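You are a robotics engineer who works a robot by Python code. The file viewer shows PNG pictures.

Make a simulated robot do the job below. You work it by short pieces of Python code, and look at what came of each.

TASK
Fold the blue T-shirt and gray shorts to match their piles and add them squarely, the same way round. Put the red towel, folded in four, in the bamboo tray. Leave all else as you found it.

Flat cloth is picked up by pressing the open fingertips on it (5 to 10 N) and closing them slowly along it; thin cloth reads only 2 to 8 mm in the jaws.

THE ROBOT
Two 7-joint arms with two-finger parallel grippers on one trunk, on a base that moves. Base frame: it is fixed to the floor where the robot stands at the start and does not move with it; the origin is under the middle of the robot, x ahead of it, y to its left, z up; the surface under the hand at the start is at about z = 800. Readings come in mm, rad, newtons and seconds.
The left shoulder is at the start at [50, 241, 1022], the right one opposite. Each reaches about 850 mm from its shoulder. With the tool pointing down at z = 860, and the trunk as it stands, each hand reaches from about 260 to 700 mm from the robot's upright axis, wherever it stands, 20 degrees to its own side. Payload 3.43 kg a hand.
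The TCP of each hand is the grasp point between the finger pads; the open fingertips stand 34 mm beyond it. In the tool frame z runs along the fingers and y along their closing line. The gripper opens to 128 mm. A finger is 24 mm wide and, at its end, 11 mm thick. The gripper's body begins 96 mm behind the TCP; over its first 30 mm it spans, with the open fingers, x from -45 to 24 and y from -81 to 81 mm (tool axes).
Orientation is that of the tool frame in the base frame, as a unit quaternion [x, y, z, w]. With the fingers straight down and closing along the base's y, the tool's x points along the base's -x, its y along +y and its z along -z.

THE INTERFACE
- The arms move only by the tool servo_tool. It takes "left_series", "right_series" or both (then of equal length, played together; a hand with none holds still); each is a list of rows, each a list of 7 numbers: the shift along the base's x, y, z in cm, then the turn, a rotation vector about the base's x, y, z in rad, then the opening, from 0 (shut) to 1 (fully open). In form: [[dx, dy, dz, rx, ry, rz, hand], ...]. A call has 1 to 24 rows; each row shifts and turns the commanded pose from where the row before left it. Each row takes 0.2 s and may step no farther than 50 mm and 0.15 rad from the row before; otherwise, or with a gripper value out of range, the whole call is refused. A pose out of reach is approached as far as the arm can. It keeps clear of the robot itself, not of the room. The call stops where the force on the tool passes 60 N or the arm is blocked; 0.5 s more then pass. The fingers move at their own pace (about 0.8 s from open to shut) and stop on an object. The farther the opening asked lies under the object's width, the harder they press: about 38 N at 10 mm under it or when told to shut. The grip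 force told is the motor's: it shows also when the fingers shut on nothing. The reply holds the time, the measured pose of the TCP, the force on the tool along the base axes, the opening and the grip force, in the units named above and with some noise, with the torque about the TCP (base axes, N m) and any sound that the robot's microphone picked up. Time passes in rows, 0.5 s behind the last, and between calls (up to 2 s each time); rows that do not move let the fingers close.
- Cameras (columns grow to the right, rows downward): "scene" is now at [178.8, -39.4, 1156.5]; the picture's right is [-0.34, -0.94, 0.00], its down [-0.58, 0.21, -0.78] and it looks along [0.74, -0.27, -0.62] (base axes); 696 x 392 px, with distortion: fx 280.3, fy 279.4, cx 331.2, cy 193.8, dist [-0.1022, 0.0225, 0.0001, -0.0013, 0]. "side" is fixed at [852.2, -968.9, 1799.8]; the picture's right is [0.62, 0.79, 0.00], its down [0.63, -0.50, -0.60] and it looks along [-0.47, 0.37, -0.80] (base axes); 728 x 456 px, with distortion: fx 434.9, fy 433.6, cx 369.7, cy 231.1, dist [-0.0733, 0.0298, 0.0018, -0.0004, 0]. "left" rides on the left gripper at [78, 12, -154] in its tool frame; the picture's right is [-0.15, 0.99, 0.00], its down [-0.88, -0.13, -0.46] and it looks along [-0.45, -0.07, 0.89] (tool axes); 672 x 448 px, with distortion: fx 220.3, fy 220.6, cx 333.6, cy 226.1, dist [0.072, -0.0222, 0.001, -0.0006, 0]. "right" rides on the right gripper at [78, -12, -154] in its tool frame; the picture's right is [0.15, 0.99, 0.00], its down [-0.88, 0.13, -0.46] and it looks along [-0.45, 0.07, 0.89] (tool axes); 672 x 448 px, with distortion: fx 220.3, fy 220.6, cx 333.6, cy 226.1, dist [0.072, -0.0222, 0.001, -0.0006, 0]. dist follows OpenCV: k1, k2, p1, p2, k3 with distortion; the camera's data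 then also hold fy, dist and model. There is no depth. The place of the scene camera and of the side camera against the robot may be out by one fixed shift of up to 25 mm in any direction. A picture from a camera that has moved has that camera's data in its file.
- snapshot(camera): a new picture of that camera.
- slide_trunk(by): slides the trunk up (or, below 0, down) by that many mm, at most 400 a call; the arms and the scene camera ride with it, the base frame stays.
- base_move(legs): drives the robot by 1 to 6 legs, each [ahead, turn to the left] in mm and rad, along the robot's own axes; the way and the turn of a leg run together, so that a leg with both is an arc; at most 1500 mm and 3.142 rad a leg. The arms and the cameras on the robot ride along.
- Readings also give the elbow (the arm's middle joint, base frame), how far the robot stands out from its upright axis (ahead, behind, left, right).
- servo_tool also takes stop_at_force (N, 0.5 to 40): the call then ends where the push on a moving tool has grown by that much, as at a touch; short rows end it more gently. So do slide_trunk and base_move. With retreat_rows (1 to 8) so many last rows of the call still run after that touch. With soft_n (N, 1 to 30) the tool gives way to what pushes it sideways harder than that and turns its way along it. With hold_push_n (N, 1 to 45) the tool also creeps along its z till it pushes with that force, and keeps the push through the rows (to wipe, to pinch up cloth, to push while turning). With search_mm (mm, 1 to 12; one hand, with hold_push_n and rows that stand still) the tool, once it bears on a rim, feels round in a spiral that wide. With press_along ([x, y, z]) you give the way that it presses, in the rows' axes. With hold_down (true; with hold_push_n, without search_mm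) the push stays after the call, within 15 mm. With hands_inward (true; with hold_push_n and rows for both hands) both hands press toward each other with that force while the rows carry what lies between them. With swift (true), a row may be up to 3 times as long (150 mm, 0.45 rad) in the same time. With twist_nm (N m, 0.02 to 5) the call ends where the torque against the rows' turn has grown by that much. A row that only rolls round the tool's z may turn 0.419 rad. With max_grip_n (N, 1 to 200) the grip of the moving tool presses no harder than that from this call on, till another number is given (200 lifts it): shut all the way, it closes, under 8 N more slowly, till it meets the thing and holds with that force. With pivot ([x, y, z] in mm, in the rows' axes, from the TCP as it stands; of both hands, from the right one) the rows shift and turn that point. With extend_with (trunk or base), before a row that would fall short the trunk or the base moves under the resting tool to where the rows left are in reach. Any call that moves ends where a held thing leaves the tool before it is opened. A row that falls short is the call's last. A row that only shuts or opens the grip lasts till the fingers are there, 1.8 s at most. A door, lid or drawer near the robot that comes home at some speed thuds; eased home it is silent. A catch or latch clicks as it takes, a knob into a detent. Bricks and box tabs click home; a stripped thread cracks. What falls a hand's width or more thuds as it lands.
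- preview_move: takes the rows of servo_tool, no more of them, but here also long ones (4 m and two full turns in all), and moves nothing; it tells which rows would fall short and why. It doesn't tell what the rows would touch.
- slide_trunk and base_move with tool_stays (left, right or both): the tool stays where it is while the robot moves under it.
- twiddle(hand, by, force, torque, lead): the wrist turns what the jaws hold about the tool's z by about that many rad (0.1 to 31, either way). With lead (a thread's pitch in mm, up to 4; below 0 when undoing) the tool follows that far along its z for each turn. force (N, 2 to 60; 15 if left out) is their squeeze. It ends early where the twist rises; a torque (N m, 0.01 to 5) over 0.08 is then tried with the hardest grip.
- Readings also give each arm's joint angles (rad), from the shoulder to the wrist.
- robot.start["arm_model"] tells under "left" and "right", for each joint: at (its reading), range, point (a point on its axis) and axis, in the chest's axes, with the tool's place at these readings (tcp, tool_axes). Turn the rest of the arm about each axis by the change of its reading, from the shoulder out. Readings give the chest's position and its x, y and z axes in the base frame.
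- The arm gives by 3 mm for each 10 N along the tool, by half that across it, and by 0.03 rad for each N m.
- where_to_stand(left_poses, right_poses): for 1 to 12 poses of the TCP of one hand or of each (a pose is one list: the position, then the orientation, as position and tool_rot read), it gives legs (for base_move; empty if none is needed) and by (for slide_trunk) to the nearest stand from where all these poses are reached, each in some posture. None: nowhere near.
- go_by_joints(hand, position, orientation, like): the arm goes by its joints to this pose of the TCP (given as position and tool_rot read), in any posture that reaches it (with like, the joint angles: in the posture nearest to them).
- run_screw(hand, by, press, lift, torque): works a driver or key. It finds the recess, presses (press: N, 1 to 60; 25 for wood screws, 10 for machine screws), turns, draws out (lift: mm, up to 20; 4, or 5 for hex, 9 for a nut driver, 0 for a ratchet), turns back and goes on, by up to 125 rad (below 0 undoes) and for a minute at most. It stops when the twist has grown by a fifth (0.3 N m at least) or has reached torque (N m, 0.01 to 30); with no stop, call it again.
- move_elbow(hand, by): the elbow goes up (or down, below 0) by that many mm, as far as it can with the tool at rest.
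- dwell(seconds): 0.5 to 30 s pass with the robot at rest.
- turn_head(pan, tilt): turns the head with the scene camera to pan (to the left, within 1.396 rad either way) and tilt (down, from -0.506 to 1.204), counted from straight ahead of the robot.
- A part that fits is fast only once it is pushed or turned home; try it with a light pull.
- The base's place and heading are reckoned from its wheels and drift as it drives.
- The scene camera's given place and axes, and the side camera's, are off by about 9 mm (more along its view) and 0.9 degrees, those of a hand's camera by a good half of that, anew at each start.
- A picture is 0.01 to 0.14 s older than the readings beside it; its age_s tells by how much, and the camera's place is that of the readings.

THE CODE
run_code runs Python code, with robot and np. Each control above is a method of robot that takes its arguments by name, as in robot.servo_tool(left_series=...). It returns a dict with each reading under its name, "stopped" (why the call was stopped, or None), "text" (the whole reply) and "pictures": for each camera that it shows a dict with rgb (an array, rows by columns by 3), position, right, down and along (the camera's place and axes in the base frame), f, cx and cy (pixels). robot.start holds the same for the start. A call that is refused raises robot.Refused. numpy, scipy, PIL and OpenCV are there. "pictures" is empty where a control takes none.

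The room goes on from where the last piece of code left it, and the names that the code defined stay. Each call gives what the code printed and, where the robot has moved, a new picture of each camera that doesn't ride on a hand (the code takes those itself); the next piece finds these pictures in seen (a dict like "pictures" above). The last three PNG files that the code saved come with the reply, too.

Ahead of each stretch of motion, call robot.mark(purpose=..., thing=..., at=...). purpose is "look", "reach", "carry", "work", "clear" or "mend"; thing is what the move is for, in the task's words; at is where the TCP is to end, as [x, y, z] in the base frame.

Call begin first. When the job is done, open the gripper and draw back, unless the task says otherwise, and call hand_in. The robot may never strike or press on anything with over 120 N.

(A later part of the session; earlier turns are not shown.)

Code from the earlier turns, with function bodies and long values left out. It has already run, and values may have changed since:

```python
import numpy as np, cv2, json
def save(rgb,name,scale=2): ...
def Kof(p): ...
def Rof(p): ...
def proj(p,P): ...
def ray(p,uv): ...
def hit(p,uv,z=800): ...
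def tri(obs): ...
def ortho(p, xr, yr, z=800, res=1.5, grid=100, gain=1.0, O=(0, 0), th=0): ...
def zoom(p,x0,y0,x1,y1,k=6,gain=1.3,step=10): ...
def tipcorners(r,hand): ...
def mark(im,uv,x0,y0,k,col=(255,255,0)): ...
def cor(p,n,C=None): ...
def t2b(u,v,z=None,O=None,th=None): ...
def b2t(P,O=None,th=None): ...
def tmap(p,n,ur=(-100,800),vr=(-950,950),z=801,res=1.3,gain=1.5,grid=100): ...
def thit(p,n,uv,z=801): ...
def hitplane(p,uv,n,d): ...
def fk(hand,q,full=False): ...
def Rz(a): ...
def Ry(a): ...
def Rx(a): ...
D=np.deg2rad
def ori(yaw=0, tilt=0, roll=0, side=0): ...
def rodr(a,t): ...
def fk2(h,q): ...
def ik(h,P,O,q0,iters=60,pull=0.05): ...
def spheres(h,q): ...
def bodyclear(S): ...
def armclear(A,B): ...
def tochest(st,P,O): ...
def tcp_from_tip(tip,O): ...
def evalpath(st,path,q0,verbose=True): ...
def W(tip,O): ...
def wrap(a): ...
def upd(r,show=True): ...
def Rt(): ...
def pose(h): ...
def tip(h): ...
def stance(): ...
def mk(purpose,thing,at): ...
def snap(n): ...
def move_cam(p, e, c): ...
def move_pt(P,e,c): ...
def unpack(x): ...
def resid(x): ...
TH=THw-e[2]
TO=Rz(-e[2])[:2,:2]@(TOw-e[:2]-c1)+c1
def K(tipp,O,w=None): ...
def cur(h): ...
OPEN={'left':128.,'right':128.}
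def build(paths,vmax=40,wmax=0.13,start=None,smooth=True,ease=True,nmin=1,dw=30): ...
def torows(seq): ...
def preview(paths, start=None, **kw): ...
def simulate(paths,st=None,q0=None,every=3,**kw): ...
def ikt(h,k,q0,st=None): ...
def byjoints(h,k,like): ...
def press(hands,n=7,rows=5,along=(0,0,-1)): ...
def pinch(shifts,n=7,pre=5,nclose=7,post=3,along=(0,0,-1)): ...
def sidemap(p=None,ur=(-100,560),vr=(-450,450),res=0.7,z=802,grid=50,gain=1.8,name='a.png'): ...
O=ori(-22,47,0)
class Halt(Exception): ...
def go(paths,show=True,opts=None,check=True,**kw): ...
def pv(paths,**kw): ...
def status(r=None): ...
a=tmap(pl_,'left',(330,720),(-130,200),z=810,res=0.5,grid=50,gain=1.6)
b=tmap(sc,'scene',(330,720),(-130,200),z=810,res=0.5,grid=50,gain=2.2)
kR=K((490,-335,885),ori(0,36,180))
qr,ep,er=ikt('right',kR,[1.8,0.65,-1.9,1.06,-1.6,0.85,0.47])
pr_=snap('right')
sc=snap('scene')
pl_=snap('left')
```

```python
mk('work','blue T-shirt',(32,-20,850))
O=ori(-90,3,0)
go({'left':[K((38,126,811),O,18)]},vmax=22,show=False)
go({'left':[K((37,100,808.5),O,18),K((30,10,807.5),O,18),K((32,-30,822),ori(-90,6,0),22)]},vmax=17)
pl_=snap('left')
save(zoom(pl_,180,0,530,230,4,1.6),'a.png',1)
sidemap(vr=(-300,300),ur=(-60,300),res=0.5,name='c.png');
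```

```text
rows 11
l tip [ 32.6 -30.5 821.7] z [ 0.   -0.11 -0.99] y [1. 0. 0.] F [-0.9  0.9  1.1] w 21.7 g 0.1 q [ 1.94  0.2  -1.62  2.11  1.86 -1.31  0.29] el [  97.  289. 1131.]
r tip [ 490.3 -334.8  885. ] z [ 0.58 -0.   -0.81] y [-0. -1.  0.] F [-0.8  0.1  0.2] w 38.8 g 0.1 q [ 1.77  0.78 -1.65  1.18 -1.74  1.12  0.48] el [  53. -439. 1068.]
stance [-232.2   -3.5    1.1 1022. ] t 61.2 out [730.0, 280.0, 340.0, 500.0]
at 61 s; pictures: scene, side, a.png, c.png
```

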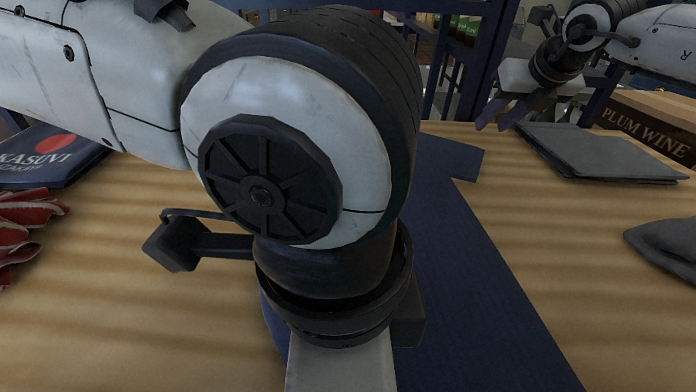

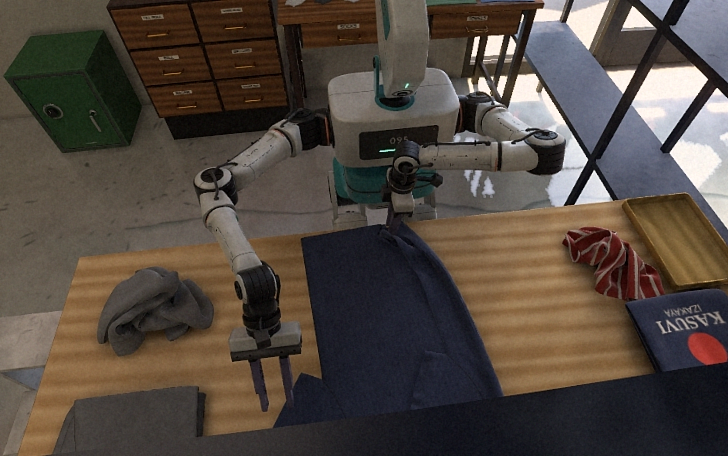

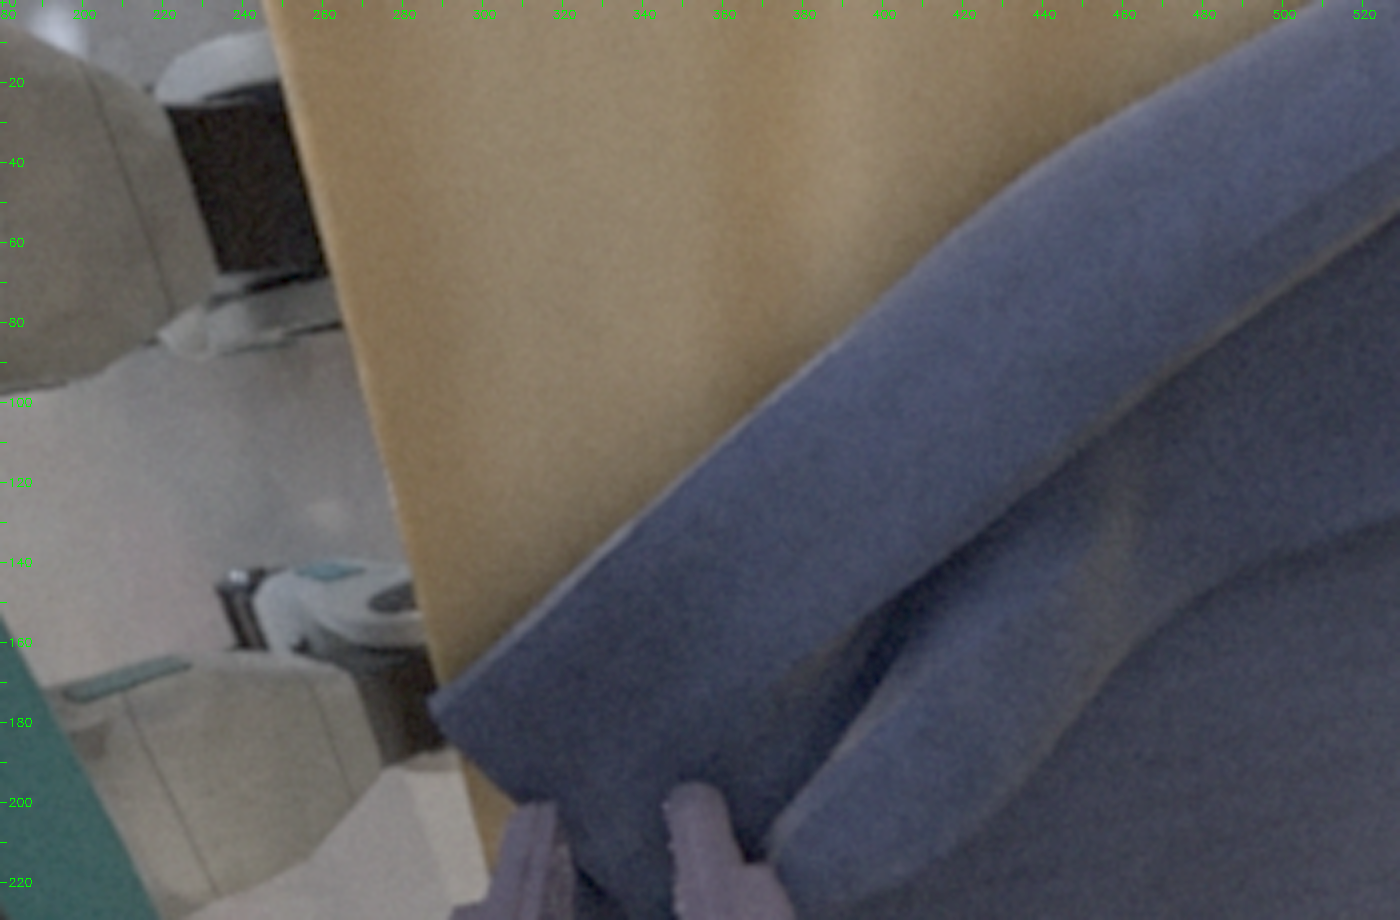

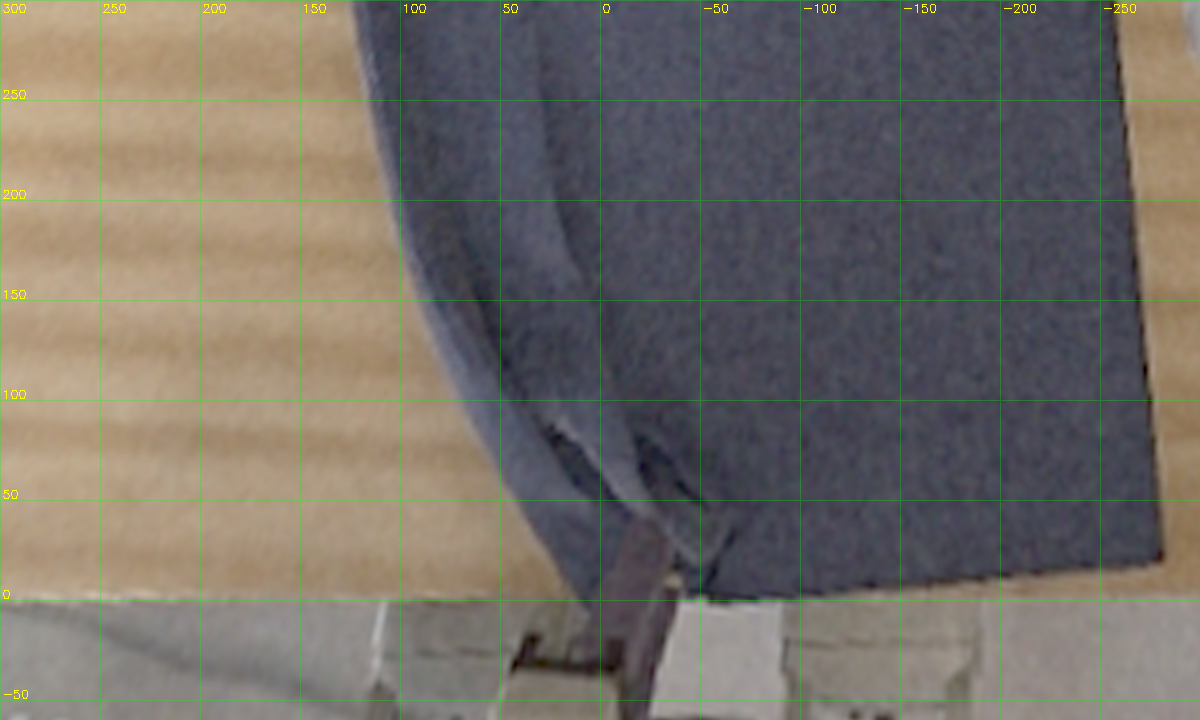

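```python
sd=snap('side')
save(zoom(sd,350,205,470,300,11,2.6),'a.png',1)
save(zoom(pl_,200,100,560,330,4,1.8),'b.png',1)
sidemap(sd,vr=(-420,300),name='c.png');
```

```text
at 61 s; pictures: a.png, b.png, c.png
```

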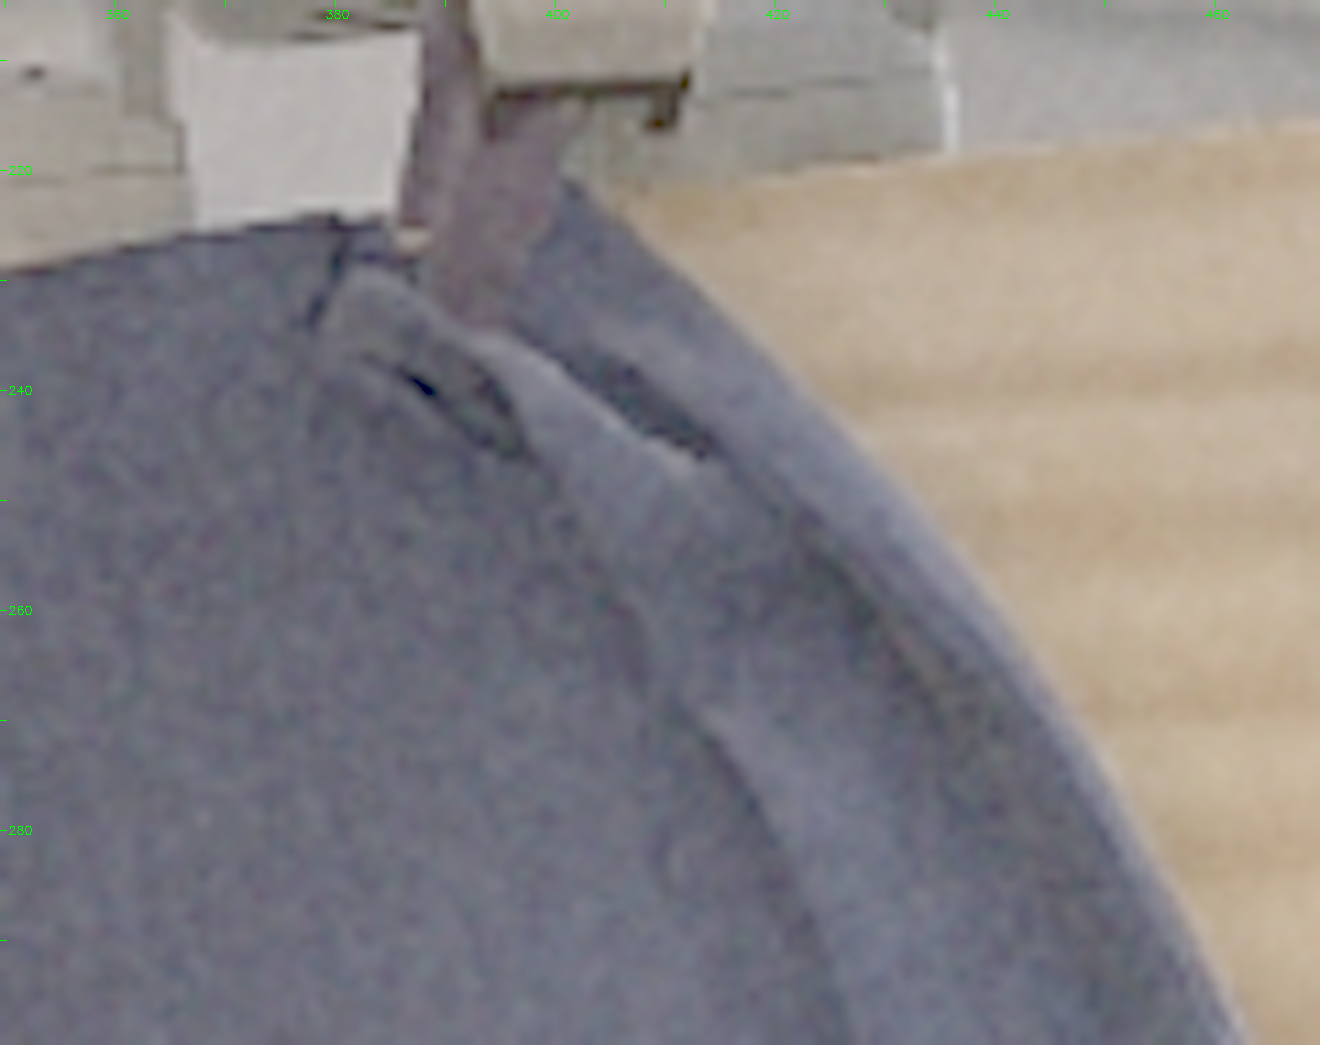

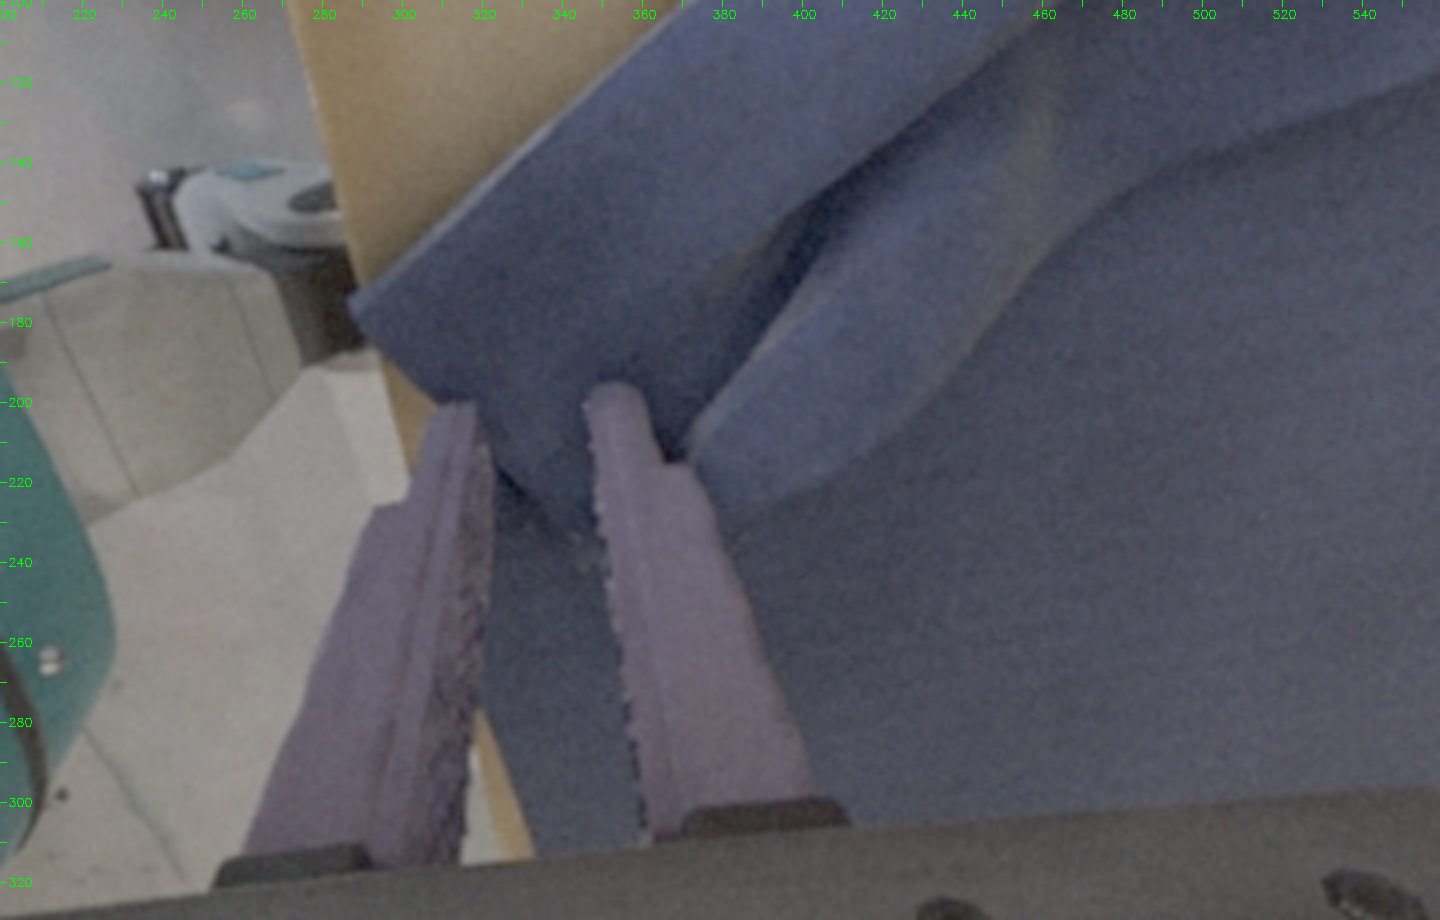

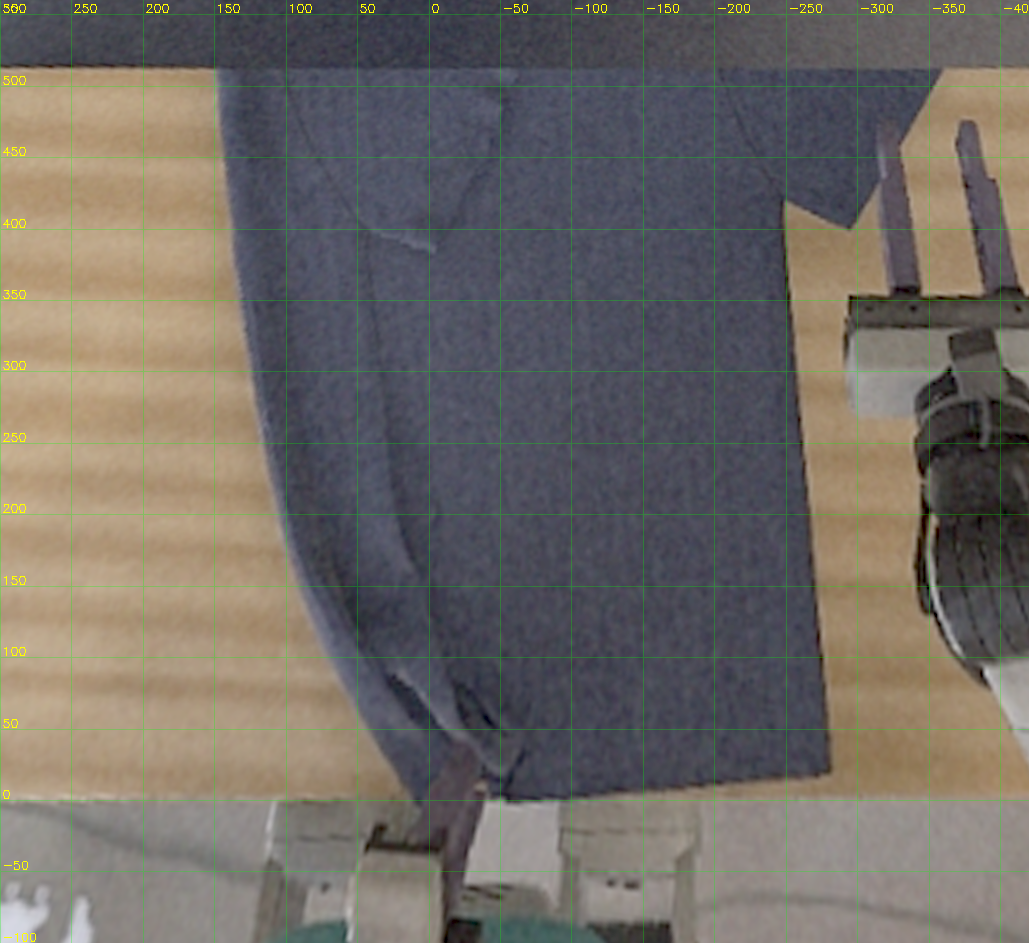

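```python
mk('mend','blue T-shirt',(55,126,842))
O1=ori(-57,3,0)
go({'left':[K((36,-22,842),ori(-85,5,0),18),K((52,26,838),O1,16),K((55,31,809),O1,16)]},vmax=22,show=False)
go({'left':[K((55,128,808.5),ori(-88,3,0),16)]},vmax=17,wmax=0.1)
pl_=snap('left')
save(zoom(pl_,200,100,560,330,4,1.8),'b.png',1)
sidemap(vr=(-420,300),name='c.png');
```

```text
rows 7
l tip [ 55.5 127.5 807.7] z [ 0.   -0.05 -1.  ] y [1.   0.03 0.  ] F [-0.7 -1.6 -0.3] w 15.7 g 0.1 q [ 1.96  0.74 -1.74  2.36  1.84 -1.39  0.02] el [  33.  439. 1110.]
r tip [ 490.2 -335.   884.8] z [ 0.58 -0.   -0.81] y [-0. -1.  0.] F [-0.5  0.4  0.1] w 38.8 g 0.0 q [ 1.77  0.78 -1.65  1.18 -1.74  1.12  0.48] el [  53. -439. 1068.]
stance [-232.3   -3.6    1.1 1022.4] t 65.5 out [730.0, 280.0, 500.0, 500.0]
at 65 s; pictures: scene, side, b.png, c.png
```

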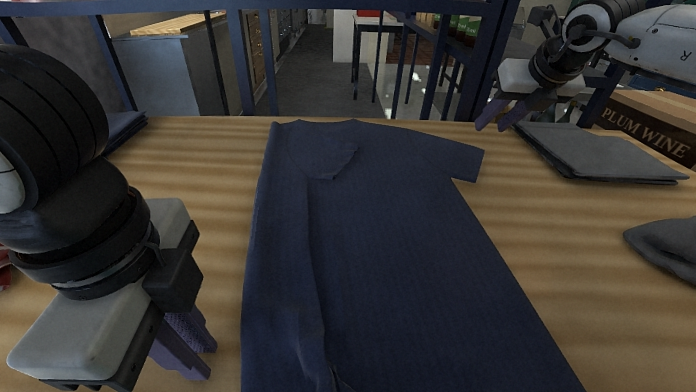

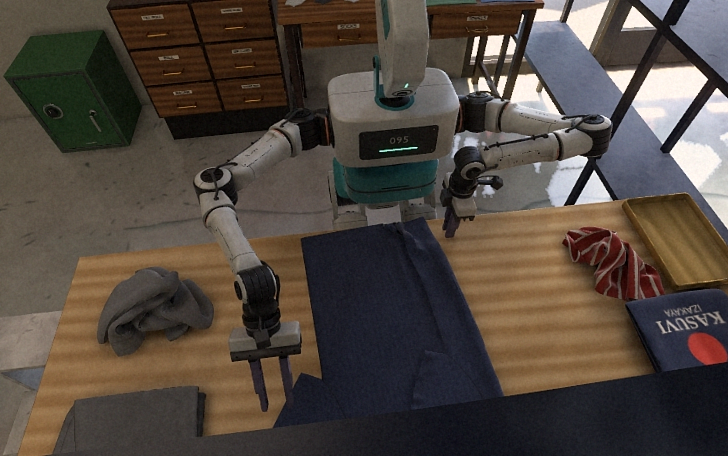

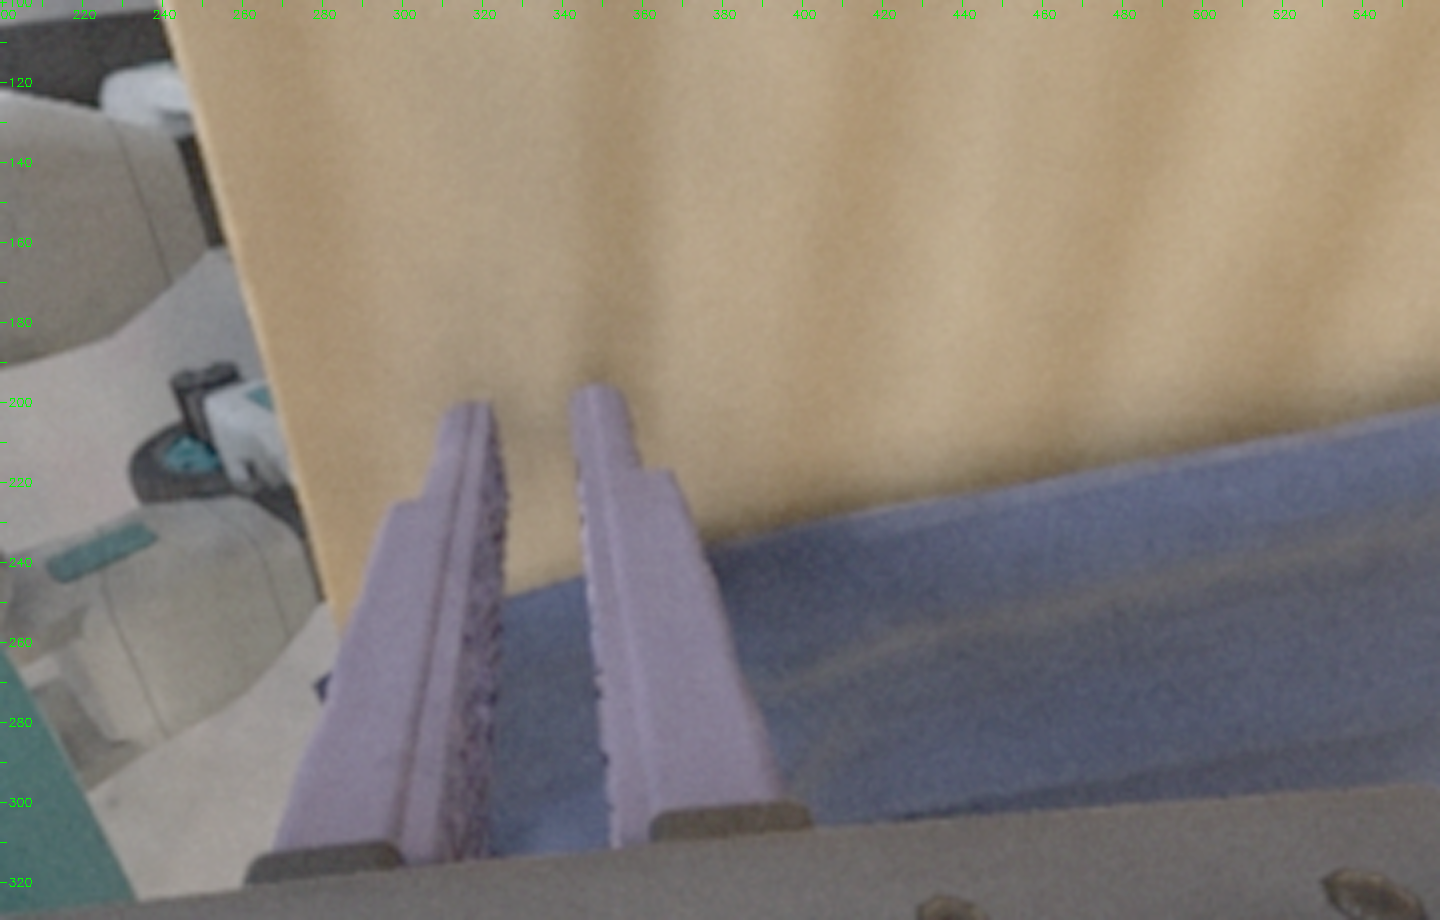

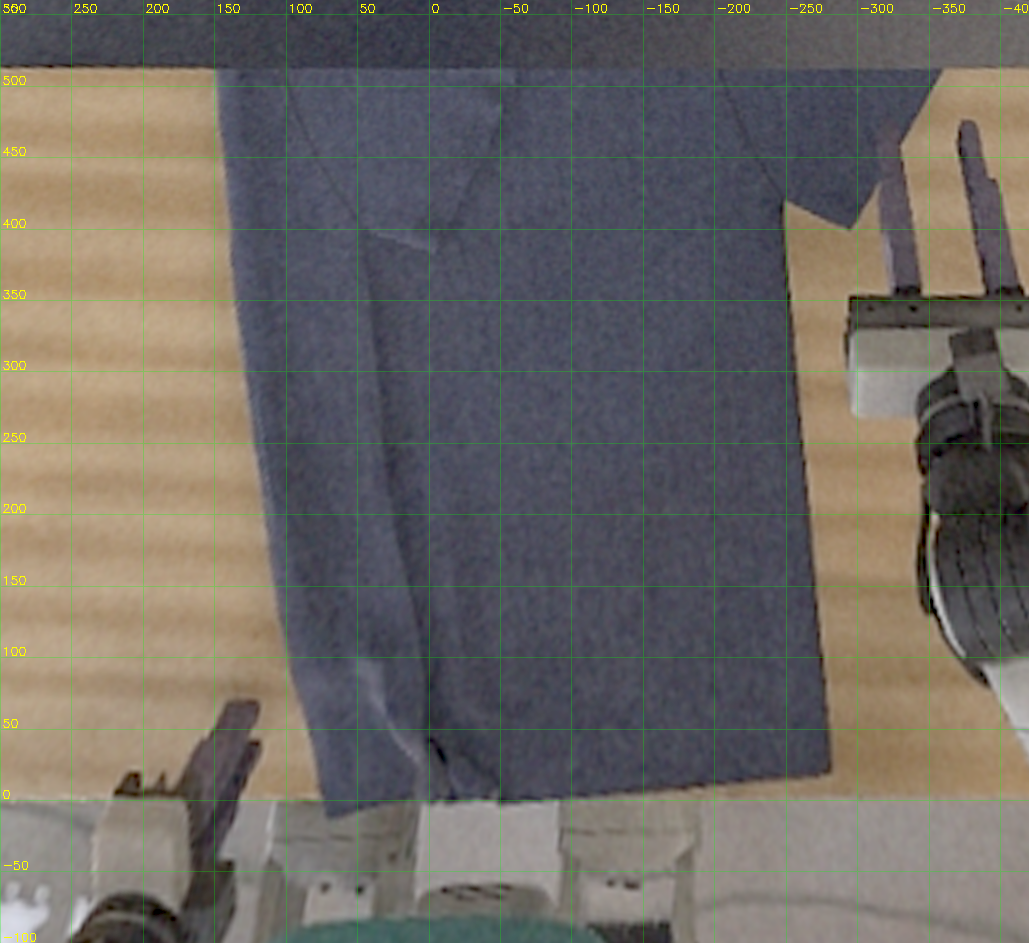

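```python
mk('look','blue T-shirt',(55,127,842))
upd(robot.turn_head(pan=0,tilt=0.98),False)
sc=snap('scene')
save(zoom(sc,200,150,440,360,5,2.3),'a.png',1)
save(tmap(sc,'scene',(-40,720),(-420,300),z=806,res=0.8,grid=50,gain=2.1),'b.png',1)
```

```text
at 67 s; pictures: scene, side, a.png, b.png
```

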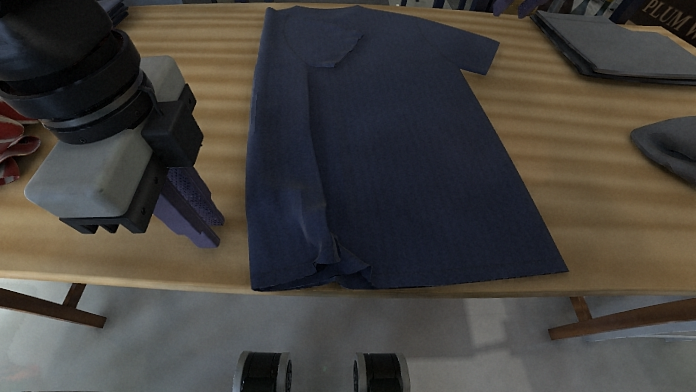

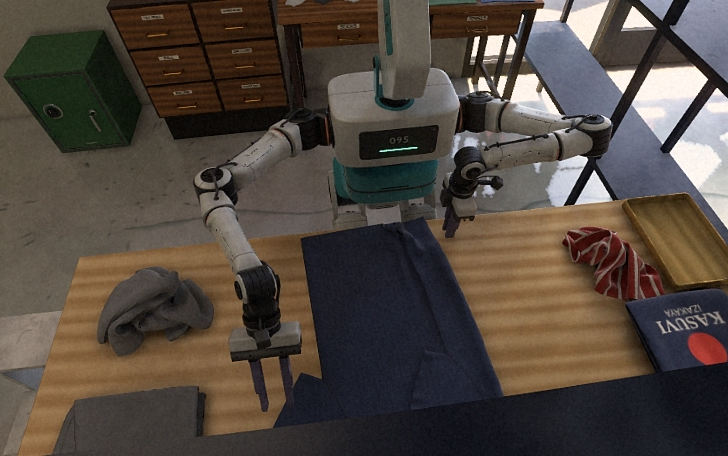

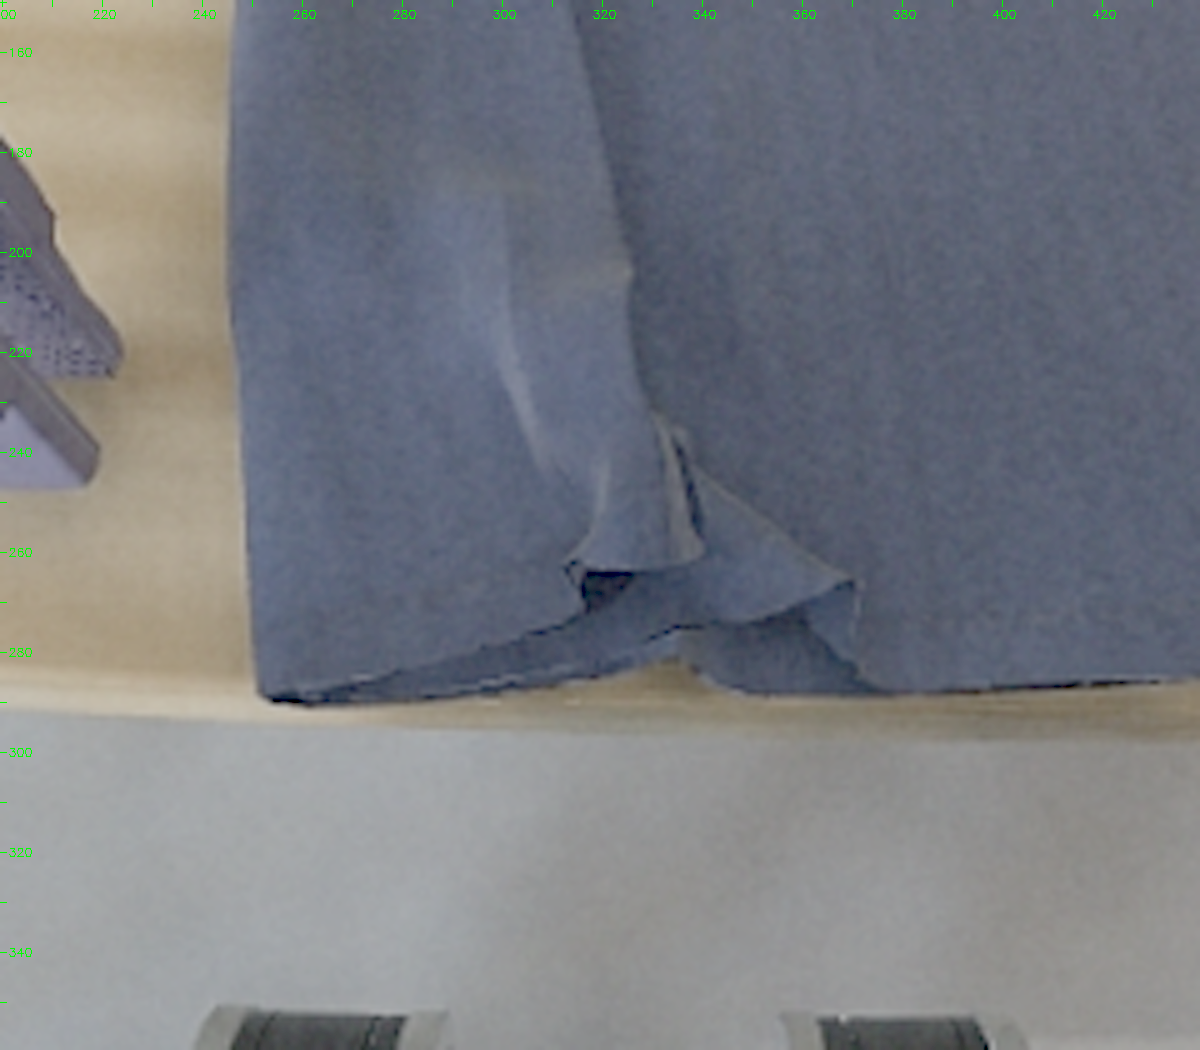

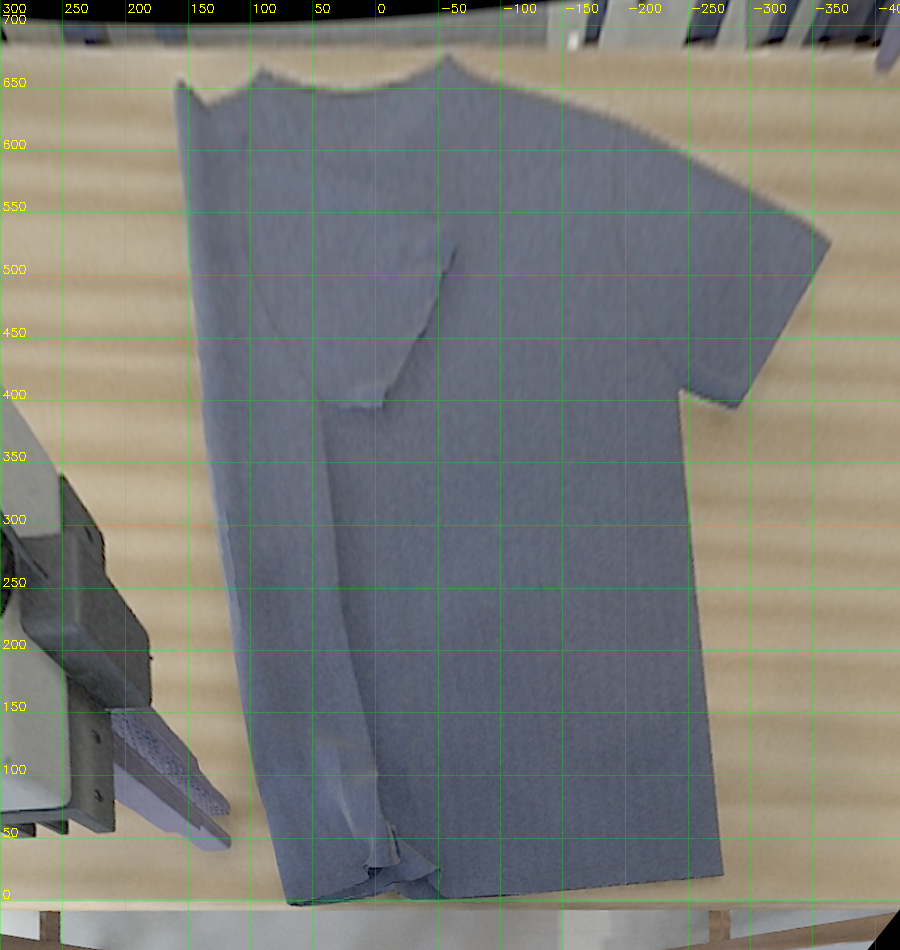

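```python
def drag(shifts,n=5,pre=5,step=14,post=0,rots=None,along=(0,0,-1),wend=None):
    N=int(max(np.ceil(np.linalg.norm(v)/step) for v in shifts.values()));N=max(N,1);a={}
    for h,sh in shifts.items():
        d=Rt()@np.r_[sh,0][:3]/10/N;rz=D((rots or {}).get(h,0))/N;w0=OPEN[h];w1=(wend or {}).get(h,w0)
        a[h+'_series']=[[0,0,0,0,0,0,w0/128]]*pre+[[float(d[0]),float(d[1]),0,0,0,float(rz),float(w/128)] for w in np.linspace(w0,w1,N+1)[1:]]+[[0,0,0,0,0,0,w1/128]]*post
    r=robot.servo_tool(**a,hold_push_n=n,press_along=list(along))
    for h in shifts: OPEN[h]=(wend or {}).get(h,OPEN[h])
    return upd(r)
def scmap(p=None,ur=(-40,720),vr=(-420,300),res=0.8,z=806,grid=50,gain=2.1,name='b.png',n='scene'):
    im=tmap(p or snap(n),n,ur,vr,z=z,res=res,grid=grid,gain=gain)
    if name: save(im,name,1)
    return im
mk('mend','blue T-shirt',(36,108,840))
O=ori(-88,2,0)
go({'left':[K((48,110,832),O,16),K((36,52,830),O,16),K((34,48,814),O,16)]},vmax=28,show=False)
drag({'left':(2,60)},n=5,pre=4)
scmap();
```

```text
l tip [ 35.6 107.8 804.8] z [ 0.   -0.04 -1.  ] y [1.   0.03 0.  ] F [ 0.3 -1.   1. ] w 15.7 g 0.0 q [ 1.96  0.64 -1.72  2.39  1.84 -1.37  0.15] el [  48.  415. 1119.]
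r tip [ 490.2 -334.8  885. ] z [ 0.58 -0.   -0.81] y [-0. -1.  0.] F [ 0.3  0.3 -0.5] w 38.8 g 0.0 q [ 1.77  0.78 -1.65  1.18 -1.74  1.12  0.48] el [  53. -439. 1068.]
stance [-232.2   -3.5    1.1 1022.4] t 70.3 out [730.0, 280.0, 470.0, 500.0]
at 70 s; pictures: scene, side, b.png
```

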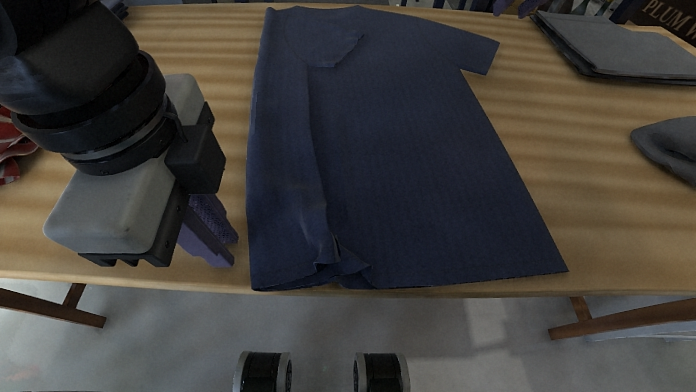

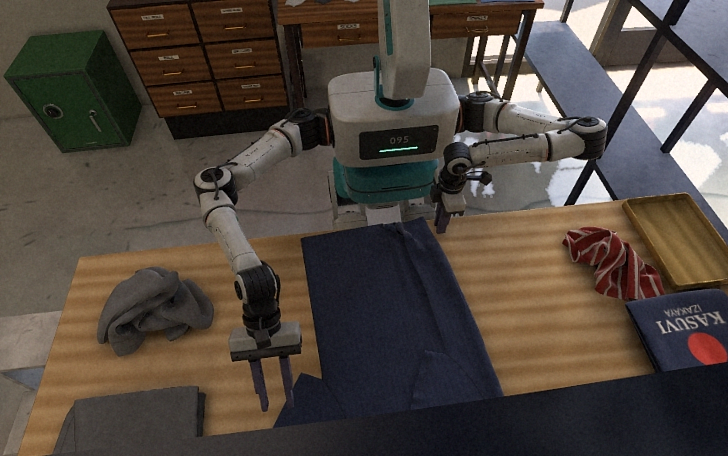

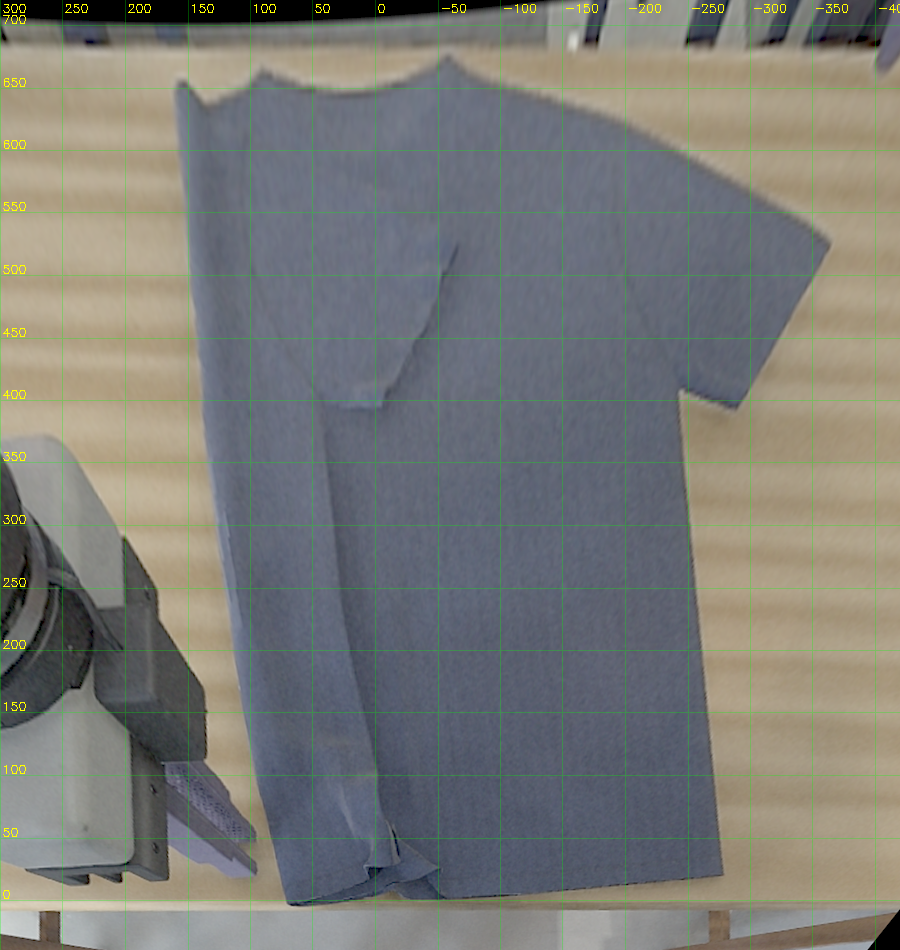

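```python
mk('mend','blue T-shirt',(36,108,838))
go({'left':[K((35,95,824),O,16),K((34,52,824),O,16),K((34,48,806),O,16)]},vmax=28,show=False)
r=press(['left'],n=7,rows=5)
```

```text
TEXT: ['left_mean force: [0.78, 0.36, 4.77]', 'right_mean force: [0.29, 0.05, -0.63]']
l tip [ 33.9  48.  804.7] z [ 0.   -0.03 -1.  ] y [1.   0.04 0.  ] F [0.3 1.  6.7] w 15.7 g 0.0 q [ 1.96  0.39 -1.7   2.26  1.85 -1.34  0.26] el [  81.  347. 1131.]
r tip [ 490.1 -334.9  885.1] z [ 0.58 -0.   -0.81] y [-0. -1.  0.] F [ 0.3  0.2 -0.6] w 38.8 g 0.1 q [ 1.77  0.78 -1.65  1.18 -1.74  1.12  0.48] el [  53. -439. 1068.]
stance [-232.2   -3.5    1.1 1022.9] t 72.9 out [730.0, 280.0, 400.0, 500.0]
at 73 s; pictures: scene, side
```

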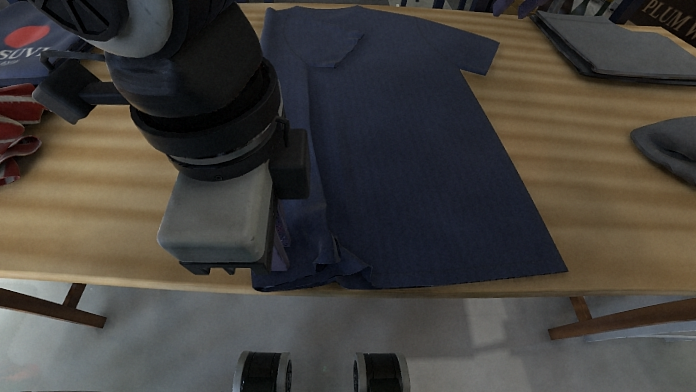

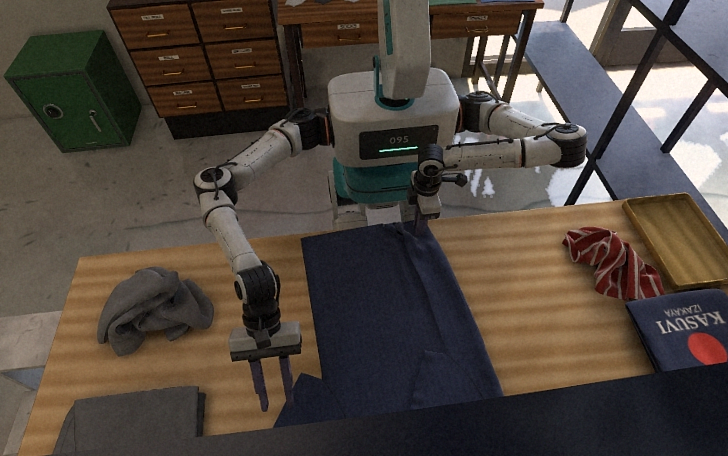

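```python
drag({'left':(3,60)},n=6,pre=0,step=12)
scmap();
```

```text
l tip [ 37.3 106.6 804.7] z [ 0.   -0.03 -1.  ] y [1.   0.03 0.  ] F [-0.4 -2.8  5.4] w 15.7 g 0.2 q [ 1.96  0.63 -1.72  2.38  1.84 -1.37  0.15] el [  51.  413. 1118.]
r tip [ 490.1 -335.1  885. ] z [ 0.58 -0.   -0.81] y [-0. -1.  0.] F [ 0.3  0.2 -0.6] w 38.8 g 0.0 q [ 1.77  0.78 -1.65  1.18 -1.74  1.12  0.48] el [  53. -439. 1068.]
stance [-232.2   -3.5    1.1 1022.9] t 74.6 out [730.0, 280.0, 470.0, 500.0]
at 75 s; pictures: scene, side, b.png
```

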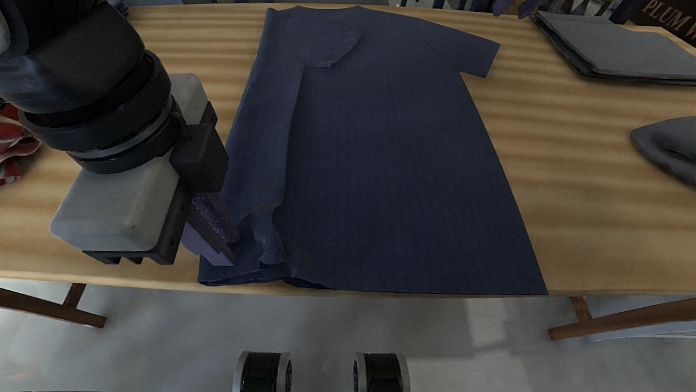

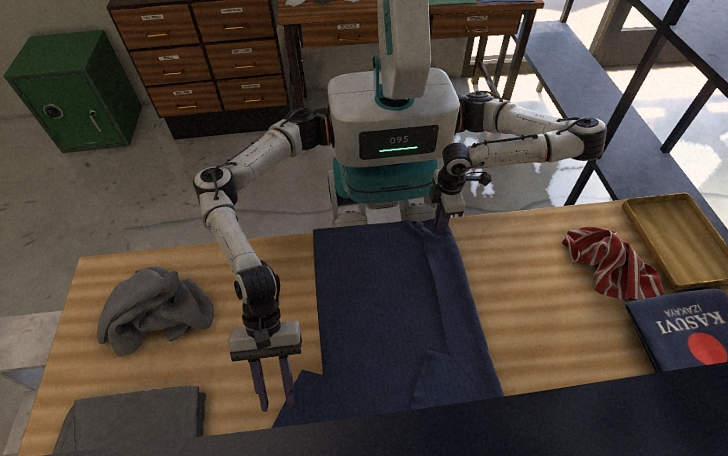

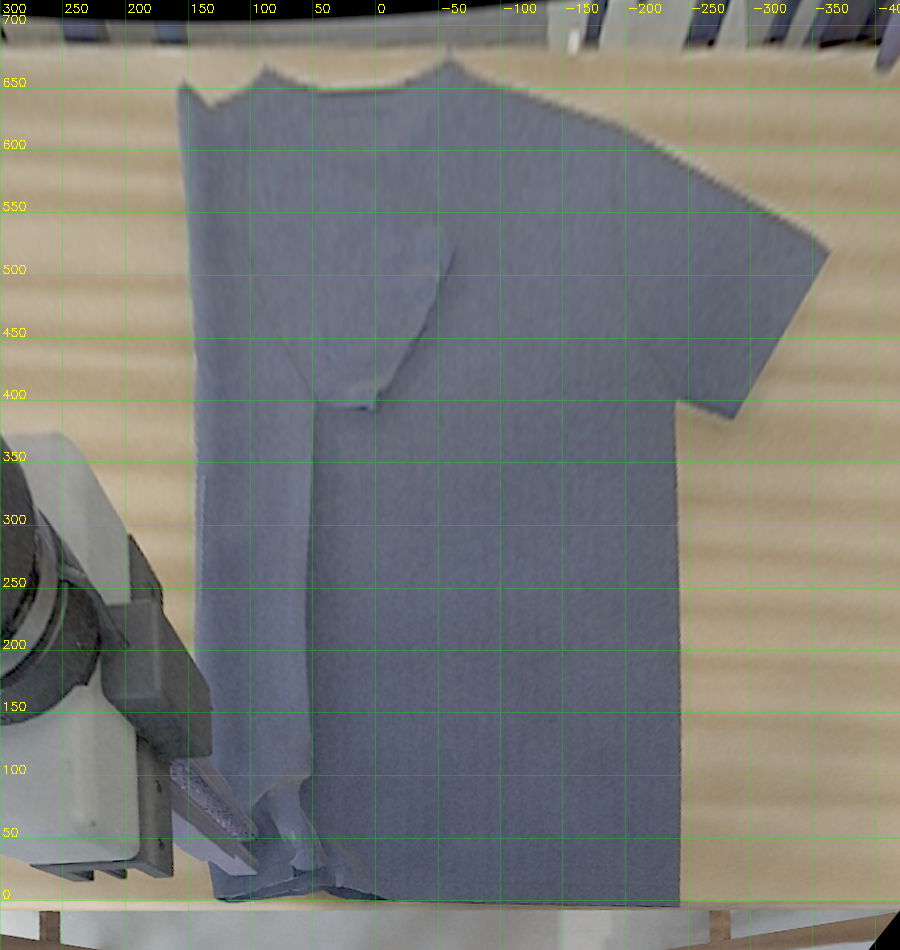

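```python
sc=snap('scene');pr_=snap('right')
save(zoom(sc,180,200,400,320,6,2.3),'a.png',1)
mk('reach','blue T-shirt',(25,-228,840))
go({'left':[K((38,95,845),ori(-90,3,0),22),K((32,-150,850),ori(-90,12,0),29),K((25,-234,822),ori(-90,15,0),29)],
    'right':[K((497,-335,876),ori(0,37,180),39),K((518,-334,845),ori(0,38,180),39),K((526,-333,828),ori(0,38,180),39)]},vmax=42)
pl_=snap('left');pr_=snap('right')
save(zoom(pl_,200,100,560,330,3,1.8),'b.png',1);save(zoom(pr_,200,100,560,330,3,1.8),'c.png',1)
```

```text
Traceback (most recent call last):
  File "code43", line 5, in <module>
    go({'left':[K((38,95,845),ori(-90,3,0),22),K((32,-150,850),ori(-90,12,0),29),K((25,-234,822),ori(-90,15,0),29)],
    ~~^^^^^^^^^^^^^^^^^^^^^^^^^^^^^^^^^^^^^^^^^^^^^^^^^^^^^^^^^^^^^^^^^^^^^^^^^^^^^^^^^^^^^^^^^^^^^^^^^^^^^^^^^^^^^^
  File "code32", line 10, in go
    if 'every row is in reach' not in t: raise Halt('preview (rows %d-%d of %d): '%(i,j,N)+t)
                                         ^^^^^^^^^^^^^^^^^^^^^^^^^^^^^^^^^^^^^^^^^^^^^^^^^^^^
Halt: preview (rows 0-10 of 10): left hand would fall short: row 10 (row 10: the arm would meet the robot's body; short by 13.0 mm and 0.0 rad; no clear posture reaches the last pose from here; it does with the base -100.0 mm ahead and 0.0 to the left; it does with the tool turned by [0.122, 0.209, -0.07] rad about the base axes; with extend_with the robot looks for a place from which the rows are in reach)
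at 75 s; pictures: scene, side, a.png
```

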